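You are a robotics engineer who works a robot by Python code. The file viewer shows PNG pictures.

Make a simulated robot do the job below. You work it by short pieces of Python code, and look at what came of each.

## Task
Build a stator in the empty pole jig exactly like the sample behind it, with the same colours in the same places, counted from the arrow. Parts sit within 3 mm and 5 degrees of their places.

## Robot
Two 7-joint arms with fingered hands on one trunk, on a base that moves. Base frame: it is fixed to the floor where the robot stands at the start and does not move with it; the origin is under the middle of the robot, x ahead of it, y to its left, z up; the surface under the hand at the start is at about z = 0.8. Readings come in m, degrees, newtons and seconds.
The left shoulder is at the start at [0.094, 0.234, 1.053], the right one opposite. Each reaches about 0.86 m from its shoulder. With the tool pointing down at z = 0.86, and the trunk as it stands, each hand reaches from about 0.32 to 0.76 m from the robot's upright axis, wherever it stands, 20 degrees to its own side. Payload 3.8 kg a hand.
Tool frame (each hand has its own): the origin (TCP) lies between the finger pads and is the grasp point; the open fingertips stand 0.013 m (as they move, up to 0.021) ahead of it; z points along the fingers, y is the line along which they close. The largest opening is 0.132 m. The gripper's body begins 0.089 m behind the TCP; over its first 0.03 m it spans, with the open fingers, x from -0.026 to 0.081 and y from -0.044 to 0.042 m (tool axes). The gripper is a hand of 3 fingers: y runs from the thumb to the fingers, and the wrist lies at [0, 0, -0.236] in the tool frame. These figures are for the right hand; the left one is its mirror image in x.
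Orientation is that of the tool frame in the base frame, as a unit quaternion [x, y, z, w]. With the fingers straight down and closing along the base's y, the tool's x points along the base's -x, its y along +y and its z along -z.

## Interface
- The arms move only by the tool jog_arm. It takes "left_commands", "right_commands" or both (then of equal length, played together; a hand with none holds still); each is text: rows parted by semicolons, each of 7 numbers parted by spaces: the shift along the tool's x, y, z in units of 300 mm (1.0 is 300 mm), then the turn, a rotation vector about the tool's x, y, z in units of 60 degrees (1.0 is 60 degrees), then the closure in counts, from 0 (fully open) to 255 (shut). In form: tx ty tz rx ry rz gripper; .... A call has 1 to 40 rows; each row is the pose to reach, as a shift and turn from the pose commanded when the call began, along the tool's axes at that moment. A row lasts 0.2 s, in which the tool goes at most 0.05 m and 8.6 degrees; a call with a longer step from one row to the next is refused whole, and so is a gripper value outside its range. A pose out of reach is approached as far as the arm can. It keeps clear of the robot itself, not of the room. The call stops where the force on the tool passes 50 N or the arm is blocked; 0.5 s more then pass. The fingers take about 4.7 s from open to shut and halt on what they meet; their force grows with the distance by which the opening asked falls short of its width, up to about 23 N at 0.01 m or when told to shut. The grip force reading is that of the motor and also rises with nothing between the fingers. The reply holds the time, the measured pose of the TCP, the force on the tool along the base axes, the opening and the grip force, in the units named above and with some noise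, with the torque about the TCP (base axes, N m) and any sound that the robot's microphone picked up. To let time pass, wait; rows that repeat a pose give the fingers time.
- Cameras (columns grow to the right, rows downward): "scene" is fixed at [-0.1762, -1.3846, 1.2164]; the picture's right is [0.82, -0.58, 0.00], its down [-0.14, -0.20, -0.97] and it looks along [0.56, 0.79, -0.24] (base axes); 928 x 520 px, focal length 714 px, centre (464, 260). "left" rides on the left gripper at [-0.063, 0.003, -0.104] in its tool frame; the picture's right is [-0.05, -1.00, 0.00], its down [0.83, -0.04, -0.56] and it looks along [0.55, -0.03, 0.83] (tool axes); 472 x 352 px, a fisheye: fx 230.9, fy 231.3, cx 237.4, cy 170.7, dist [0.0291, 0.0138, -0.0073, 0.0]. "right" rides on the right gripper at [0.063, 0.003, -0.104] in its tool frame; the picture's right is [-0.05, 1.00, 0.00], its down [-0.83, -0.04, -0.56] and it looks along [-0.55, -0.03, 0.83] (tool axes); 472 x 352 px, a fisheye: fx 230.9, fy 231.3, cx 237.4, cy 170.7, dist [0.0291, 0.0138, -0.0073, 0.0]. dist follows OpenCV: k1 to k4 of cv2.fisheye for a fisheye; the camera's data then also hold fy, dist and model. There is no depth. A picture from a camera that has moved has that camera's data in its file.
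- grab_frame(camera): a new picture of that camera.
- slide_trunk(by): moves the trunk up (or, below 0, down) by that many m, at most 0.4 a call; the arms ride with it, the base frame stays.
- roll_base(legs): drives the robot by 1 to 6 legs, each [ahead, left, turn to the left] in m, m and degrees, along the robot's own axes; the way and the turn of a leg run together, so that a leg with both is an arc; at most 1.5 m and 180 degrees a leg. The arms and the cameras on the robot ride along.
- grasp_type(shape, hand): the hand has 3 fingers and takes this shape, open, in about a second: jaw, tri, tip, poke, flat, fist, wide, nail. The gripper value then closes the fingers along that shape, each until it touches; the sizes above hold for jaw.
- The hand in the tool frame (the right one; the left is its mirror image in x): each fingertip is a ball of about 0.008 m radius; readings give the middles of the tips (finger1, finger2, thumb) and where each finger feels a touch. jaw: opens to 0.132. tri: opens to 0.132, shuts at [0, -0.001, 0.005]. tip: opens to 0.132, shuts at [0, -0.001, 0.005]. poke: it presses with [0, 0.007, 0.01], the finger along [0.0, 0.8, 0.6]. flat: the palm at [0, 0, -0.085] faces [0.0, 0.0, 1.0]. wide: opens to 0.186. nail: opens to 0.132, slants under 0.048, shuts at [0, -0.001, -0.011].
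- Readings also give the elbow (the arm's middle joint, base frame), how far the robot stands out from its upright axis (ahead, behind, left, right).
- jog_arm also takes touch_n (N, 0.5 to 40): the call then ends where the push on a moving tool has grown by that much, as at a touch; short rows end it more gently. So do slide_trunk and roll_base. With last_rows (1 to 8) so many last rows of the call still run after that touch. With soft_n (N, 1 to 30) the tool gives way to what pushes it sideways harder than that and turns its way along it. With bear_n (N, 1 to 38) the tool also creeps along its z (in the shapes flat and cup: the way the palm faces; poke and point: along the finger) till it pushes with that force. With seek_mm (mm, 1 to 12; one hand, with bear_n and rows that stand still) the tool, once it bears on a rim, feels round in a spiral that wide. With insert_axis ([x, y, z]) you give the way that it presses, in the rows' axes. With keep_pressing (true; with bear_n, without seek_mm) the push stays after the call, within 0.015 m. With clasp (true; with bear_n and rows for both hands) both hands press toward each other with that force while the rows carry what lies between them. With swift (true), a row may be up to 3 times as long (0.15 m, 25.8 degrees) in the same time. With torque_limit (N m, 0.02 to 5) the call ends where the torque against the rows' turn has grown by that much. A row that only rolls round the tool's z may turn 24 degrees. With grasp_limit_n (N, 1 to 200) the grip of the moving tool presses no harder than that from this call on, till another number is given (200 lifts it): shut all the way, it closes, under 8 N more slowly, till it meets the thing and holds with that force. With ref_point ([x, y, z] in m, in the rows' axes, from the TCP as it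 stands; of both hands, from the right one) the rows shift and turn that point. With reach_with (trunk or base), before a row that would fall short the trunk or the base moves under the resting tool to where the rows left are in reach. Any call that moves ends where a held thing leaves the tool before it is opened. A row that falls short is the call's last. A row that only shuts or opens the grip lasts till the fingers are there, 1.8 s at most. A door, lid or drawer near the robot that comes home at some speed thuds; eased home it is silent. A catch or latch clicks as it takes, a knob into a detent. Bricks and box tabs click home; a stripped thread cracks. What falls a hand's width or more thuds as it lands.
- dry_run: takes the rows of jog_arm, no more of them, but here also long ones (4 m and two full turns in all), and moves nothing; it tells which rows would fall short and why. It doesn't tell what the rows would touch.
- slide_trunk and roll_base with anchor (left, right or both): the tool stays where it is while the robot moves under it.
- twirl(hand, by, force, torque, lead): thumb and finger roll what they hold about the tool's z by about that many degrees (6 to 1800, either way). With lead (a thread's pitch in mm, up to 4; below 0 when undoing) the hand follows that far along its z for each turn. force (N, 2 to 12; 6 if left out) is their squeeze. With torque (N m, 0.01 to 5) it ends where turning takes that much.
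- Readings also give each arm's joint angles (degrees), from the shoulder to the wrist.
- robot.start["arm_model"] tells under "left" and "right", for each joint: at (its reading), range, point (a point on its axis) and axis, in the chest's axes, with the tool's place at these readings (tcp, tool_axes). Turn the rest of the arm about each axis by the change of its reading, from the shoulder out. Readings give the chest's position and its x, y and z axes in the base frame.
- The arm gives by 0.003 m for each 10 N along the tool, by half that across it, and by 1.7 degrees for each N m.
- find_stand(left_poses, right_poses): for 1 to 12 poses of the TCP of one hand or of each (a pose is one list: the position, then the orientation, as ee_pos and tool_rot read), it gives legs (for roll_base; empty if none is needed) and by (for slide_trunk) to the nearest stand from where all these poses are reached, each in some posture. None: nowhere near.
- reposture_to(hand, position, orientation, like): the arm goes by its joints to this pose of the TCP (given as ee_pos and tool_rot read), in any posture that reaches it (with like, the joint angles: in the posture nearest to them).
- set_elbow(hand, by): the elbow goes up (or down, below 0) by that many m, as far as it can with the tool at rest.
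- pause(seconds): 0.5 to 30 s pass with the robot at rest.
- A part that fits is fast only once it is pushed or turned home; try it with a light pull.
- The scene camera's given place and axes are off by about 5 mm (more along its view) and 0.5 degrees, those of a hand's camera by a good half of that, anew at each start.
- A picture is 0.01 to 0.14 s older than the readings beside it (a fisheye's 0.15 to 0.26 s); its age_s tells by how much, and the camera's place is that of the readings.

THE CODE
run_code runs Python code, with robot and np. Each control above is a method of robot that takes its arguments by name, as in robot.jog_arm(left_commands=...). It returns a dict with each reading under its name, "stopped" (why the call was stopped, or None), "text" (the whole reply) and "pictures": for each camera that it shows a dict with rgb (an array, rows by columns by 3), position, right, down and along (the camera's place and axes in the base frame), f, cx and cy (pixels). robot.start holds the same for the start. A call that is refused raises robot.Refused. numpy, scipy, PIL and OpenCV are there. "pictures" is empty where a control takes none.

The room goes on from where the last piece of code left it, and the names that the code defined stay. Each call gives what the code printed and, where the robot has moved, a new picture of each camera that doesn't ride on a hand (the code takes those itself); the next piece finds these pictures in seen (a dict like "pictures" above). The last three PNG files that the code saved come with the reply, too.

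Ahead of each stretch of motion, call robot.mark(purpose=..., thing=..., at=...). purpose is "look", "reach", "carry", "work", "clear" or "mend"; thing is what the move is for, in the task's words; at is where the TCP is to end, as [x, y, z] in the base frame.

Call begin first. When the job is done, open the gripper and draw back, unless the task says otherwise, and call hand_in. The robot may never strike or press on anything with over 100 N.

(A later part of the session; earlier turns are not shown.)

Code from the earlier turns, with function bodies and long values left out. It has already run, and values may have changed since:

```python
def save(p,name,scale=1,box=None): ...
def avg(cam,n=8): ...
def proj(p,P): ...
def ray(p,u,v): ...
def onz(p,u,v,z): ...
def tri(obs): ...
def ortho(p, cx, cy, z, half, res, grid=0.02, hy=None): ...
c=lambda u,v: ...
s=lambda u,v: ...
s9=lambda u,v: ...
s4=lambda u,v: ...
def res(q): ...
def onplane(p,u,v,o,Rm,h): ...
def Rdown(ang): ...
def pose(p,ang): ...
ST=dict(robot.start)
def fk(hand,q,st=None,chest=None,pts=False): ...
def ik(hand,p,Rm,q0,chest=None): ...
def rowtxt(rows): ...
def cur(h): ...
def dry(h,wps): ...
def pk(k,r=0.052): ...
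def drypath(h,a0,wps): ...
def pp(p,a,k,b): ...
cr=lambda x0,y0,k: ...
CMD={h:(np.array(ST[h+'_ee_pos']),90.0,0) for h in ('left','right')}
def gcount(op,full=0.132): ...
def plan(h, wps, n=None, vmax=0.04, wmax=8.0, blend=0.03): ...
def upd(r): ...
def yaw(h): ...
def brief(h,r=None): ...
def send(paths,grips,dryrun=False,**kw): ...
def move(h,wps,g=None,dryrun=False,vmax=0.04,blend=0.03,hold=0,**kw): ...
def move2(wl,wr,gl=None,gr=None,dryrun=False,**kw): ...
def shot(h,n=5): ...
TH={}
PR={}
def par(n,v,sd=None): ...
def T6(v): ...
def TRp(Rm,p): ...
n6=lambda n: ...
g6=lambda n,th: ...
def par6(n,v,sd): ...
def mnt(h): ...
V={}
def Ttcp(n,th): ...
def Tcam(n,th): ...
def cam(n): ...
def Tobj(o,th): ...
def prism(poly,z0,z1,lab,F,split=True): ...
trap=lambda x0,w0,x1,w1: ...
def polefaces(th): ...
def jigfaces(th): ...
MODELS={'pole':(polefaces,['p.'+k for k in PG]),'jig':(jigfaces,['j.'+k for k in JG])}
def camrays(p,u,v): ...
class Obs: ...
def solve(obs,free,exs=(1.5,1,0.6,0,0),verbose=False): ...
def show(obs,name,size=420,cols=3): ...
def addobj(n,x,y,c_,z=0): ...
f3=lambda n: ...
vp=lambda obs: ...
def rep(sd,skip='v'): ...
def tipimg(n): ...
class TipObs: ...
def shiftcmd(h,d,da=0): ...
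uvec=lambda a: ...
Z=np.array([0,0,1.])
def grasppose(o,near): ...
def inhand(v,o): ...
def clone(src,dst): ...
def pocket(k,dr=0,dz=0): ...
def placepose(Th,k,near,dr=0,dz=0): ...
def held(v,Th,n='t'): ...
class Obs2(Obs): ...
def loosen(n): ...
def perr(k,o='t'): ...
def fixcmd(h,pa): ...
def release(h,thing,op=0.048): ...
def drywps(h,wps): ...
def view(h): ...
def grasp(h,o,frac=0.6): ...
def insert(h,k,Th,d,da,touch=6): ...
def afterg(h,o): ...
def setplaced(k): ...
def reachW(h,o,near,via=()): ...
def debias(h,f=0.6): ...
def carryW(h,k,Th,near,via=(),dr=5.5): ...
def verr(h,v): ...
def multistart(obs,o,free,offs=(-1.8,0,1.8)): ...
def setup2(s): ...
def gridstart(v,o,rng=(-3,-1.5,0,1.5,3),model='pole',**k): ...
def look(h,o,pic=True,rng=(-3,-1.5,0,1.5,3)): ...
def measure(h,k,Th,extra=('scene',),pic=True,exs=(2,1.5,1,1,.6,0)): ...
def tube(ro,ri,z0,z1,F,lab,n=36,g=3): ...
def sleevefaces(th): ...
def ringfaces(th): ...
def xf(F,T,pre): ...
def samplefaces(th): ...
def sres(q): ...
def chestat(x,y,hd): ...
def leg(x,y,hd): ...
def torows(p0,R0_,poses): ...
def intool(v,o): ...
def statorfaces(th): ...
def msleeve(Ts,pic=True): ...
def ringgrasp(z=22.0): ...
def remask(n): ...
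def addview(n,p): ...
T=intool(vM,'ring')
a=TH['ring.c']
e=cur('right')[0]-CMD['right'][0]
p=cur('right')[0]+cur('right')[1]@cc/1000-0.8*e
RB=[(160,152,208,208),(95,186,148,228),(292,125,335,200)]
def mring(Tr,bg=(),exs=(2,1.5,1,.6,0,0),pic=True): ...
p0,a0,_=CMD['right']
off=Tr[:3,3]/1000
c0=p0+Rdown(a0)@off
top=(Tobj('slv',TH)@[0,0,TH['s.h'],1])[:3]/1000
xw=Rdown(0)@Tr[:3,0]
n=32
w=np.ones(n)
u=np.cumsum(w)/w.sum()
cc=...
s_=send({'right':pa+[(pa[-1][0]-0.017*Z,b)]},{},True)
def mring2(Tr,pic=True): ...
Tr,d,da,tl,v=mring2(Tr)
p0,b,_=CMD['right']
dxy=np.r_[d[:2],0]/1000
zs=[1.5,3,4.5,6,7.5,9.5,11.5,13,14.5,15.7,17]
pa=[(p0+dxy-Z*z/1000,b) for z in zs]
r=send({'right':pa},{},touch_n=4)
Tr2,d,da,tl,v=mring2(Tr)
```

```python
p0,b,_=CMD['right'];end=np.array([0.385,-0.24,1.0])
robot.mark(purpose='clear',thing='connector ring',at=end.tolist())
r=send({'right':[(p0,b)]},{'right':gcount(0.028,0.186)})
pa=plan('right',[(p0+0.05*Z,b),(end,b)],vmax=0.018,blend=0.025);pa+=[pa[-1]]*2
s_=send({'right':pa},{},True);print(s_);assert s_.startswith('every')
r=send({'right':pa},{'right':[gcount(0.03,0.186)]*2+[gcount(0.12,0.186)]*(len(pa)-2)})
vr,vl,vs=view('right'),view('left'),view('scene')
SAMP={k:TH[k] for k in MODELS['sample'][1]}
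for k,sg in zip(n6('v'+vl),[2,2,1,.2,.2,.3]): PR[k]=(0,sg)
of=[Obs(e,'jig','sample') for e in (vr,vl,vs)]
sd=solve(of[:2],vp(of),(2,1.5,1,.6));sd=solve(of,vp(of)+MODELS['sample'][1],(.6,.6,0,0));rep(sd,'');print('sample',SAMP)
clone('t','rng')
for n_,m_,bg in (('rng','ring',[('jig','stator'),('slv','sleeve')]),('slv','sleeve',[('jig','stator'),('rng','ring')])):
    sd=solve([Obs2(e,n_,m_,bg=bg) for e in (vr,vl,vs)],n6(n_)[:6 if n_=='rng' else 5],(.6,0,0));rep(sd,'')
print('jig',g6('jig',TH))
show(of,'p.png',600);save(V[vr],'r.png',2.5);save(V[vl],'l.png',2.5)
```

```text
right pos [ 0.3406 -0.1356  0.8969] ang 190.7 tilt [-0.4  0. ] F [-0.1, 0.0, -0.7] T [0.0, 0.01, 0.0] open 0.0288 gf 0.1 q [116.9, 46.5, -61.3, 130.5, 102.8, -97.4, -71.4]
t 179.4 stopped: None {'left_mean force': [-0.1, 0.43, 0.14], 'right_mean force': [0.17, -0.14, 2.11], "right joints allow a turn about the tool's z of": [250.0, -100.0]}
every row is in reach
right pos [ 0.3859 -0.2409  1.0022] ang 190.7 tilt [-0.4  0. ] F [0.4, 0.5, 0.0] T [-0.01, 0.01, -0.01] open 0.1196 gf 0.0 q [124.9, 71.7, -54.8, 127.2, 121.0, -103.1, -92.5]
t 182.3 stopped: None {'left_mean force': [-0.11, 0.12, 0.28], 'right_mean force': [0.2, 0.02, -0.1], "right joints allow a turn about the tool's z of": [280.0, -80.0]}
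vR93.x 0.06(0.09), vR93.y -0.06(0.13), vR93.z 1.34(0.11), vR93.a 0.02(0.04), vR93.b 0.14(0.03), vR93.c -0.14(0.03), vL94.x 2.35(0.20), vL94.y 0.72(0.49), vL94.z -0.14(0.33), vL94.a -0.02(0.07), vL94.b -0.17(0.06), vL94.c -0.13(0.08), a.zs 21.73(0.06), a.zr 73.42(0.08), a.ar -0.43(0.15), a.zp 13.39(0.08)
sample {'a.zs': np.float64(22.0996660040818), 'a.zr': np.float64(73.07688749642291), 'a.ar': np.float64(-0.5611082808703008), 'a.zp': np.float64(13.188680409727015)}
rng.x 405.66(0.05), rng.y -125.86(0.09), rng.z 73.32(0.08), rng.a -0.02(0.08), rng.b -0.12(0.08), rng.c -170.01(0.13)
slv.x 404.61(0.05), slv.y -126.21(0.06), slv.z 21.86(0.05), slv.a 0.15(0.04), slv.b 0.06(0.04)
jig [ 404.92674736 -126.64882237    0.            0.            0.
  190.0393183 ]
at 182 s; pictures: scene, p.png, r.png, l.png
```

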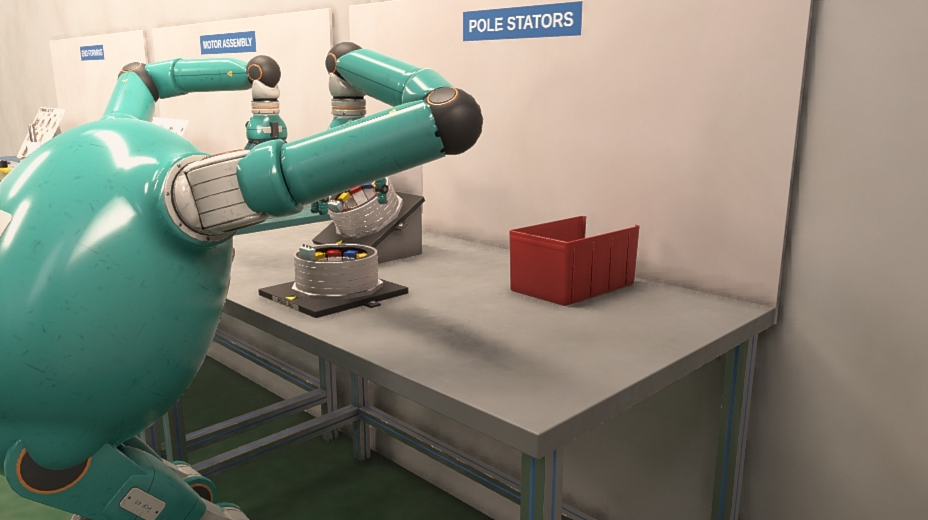

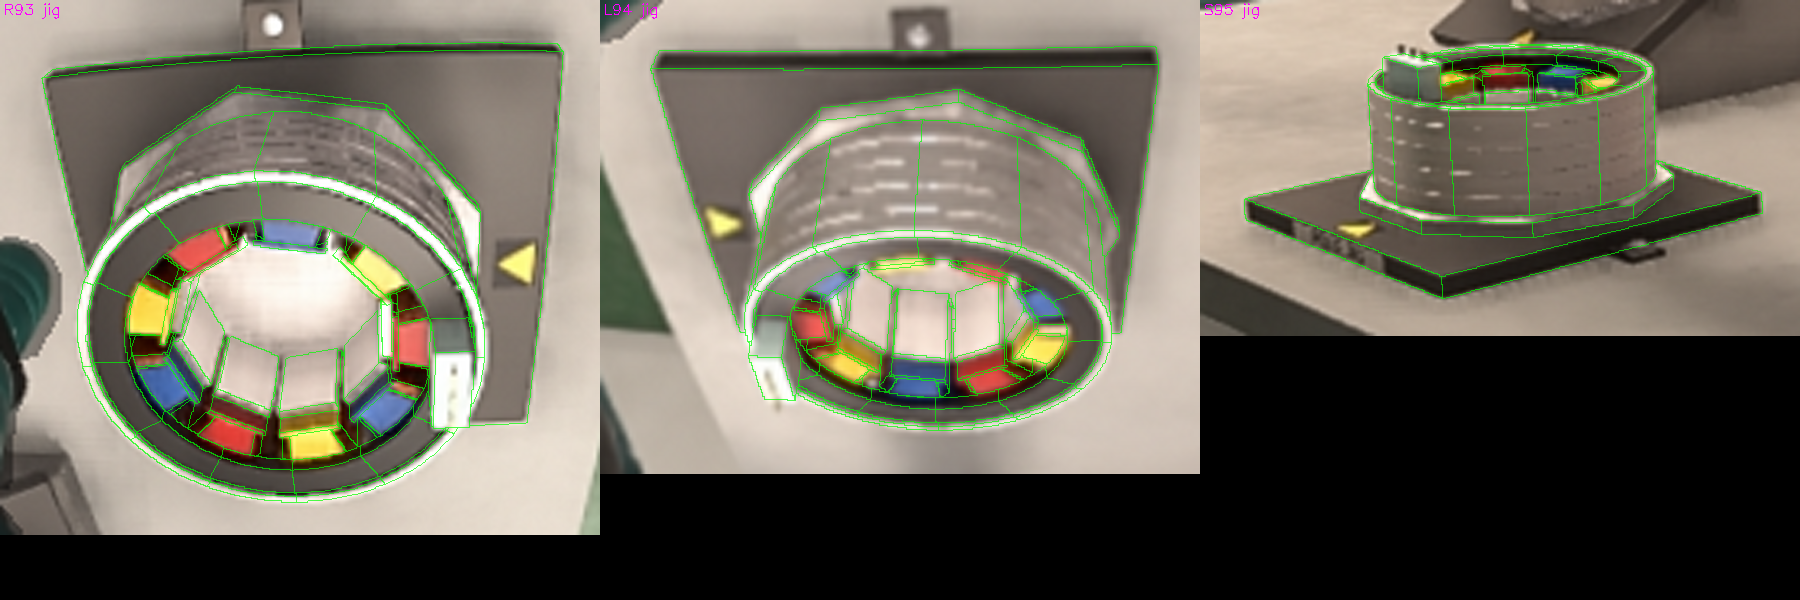

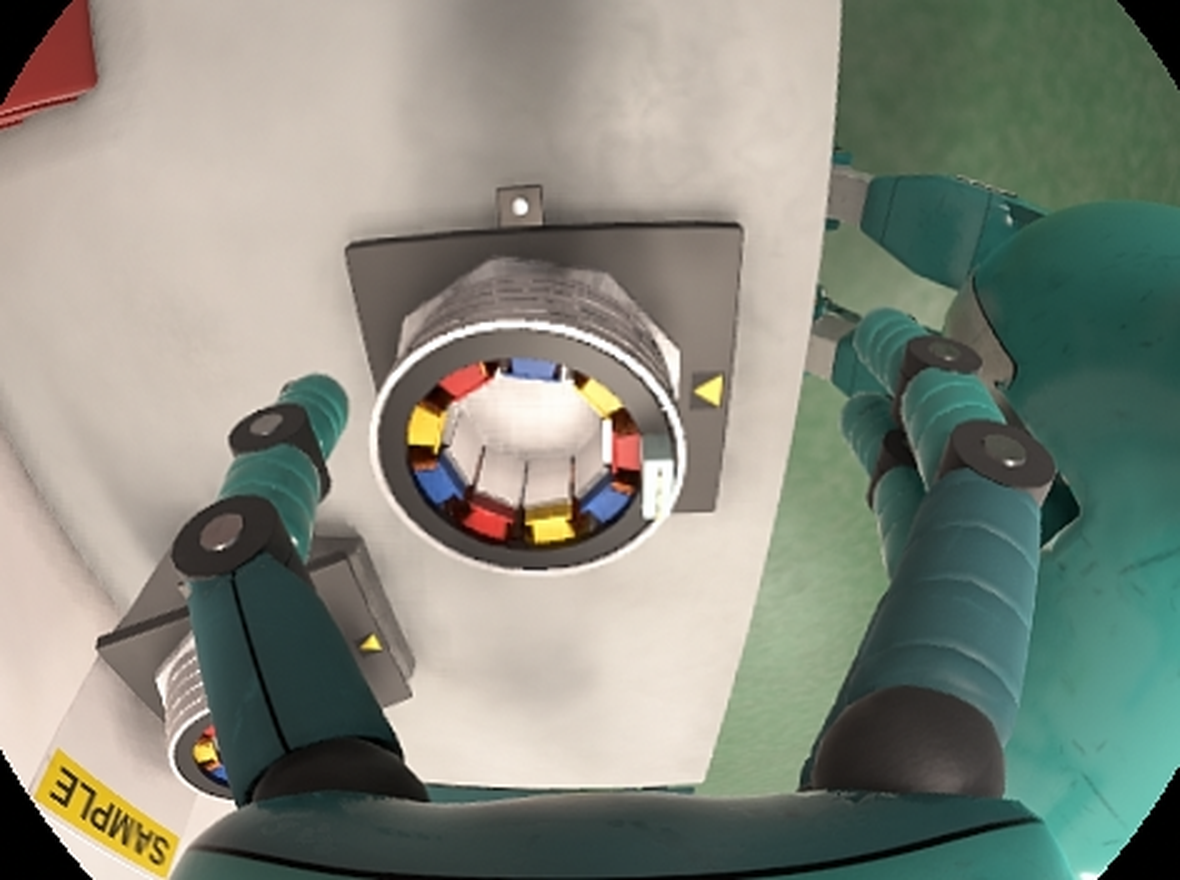

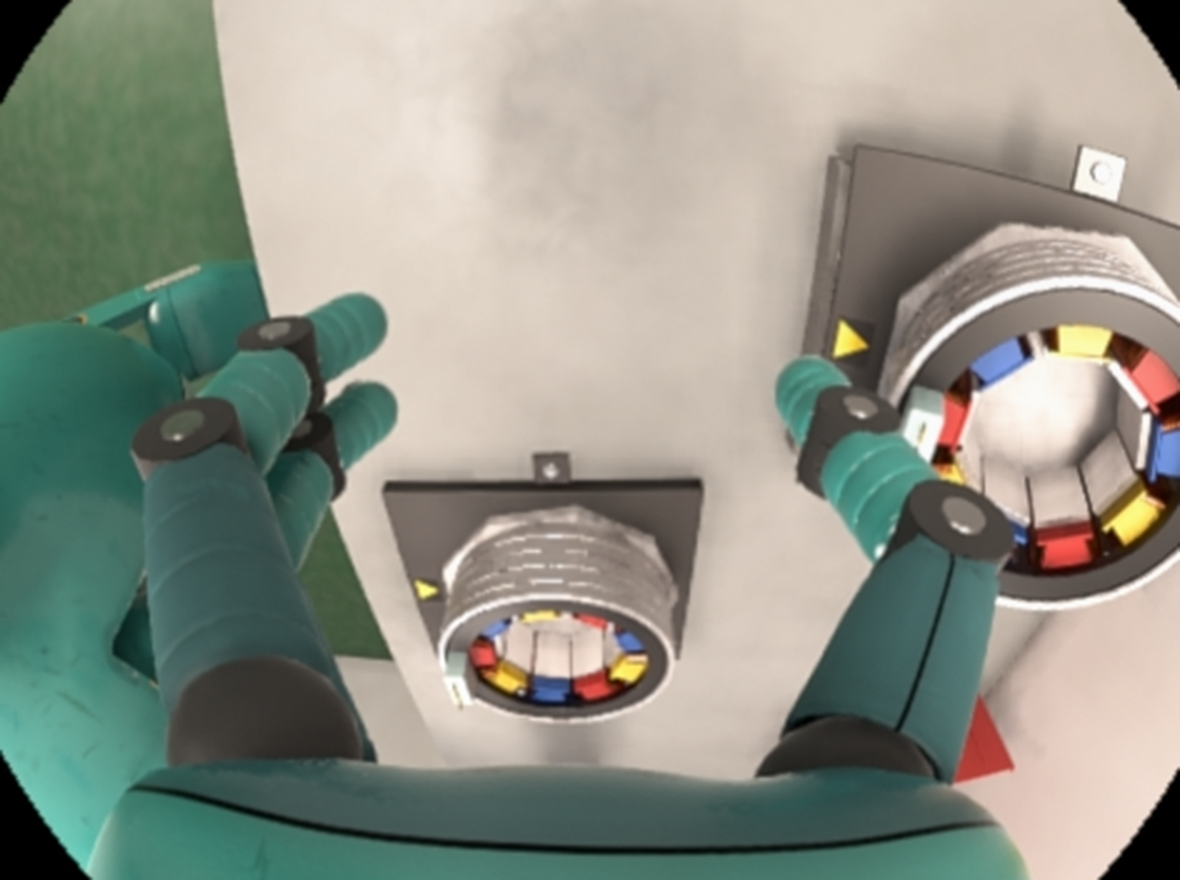

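Request:
hand_in()

```text
Handed in.
```

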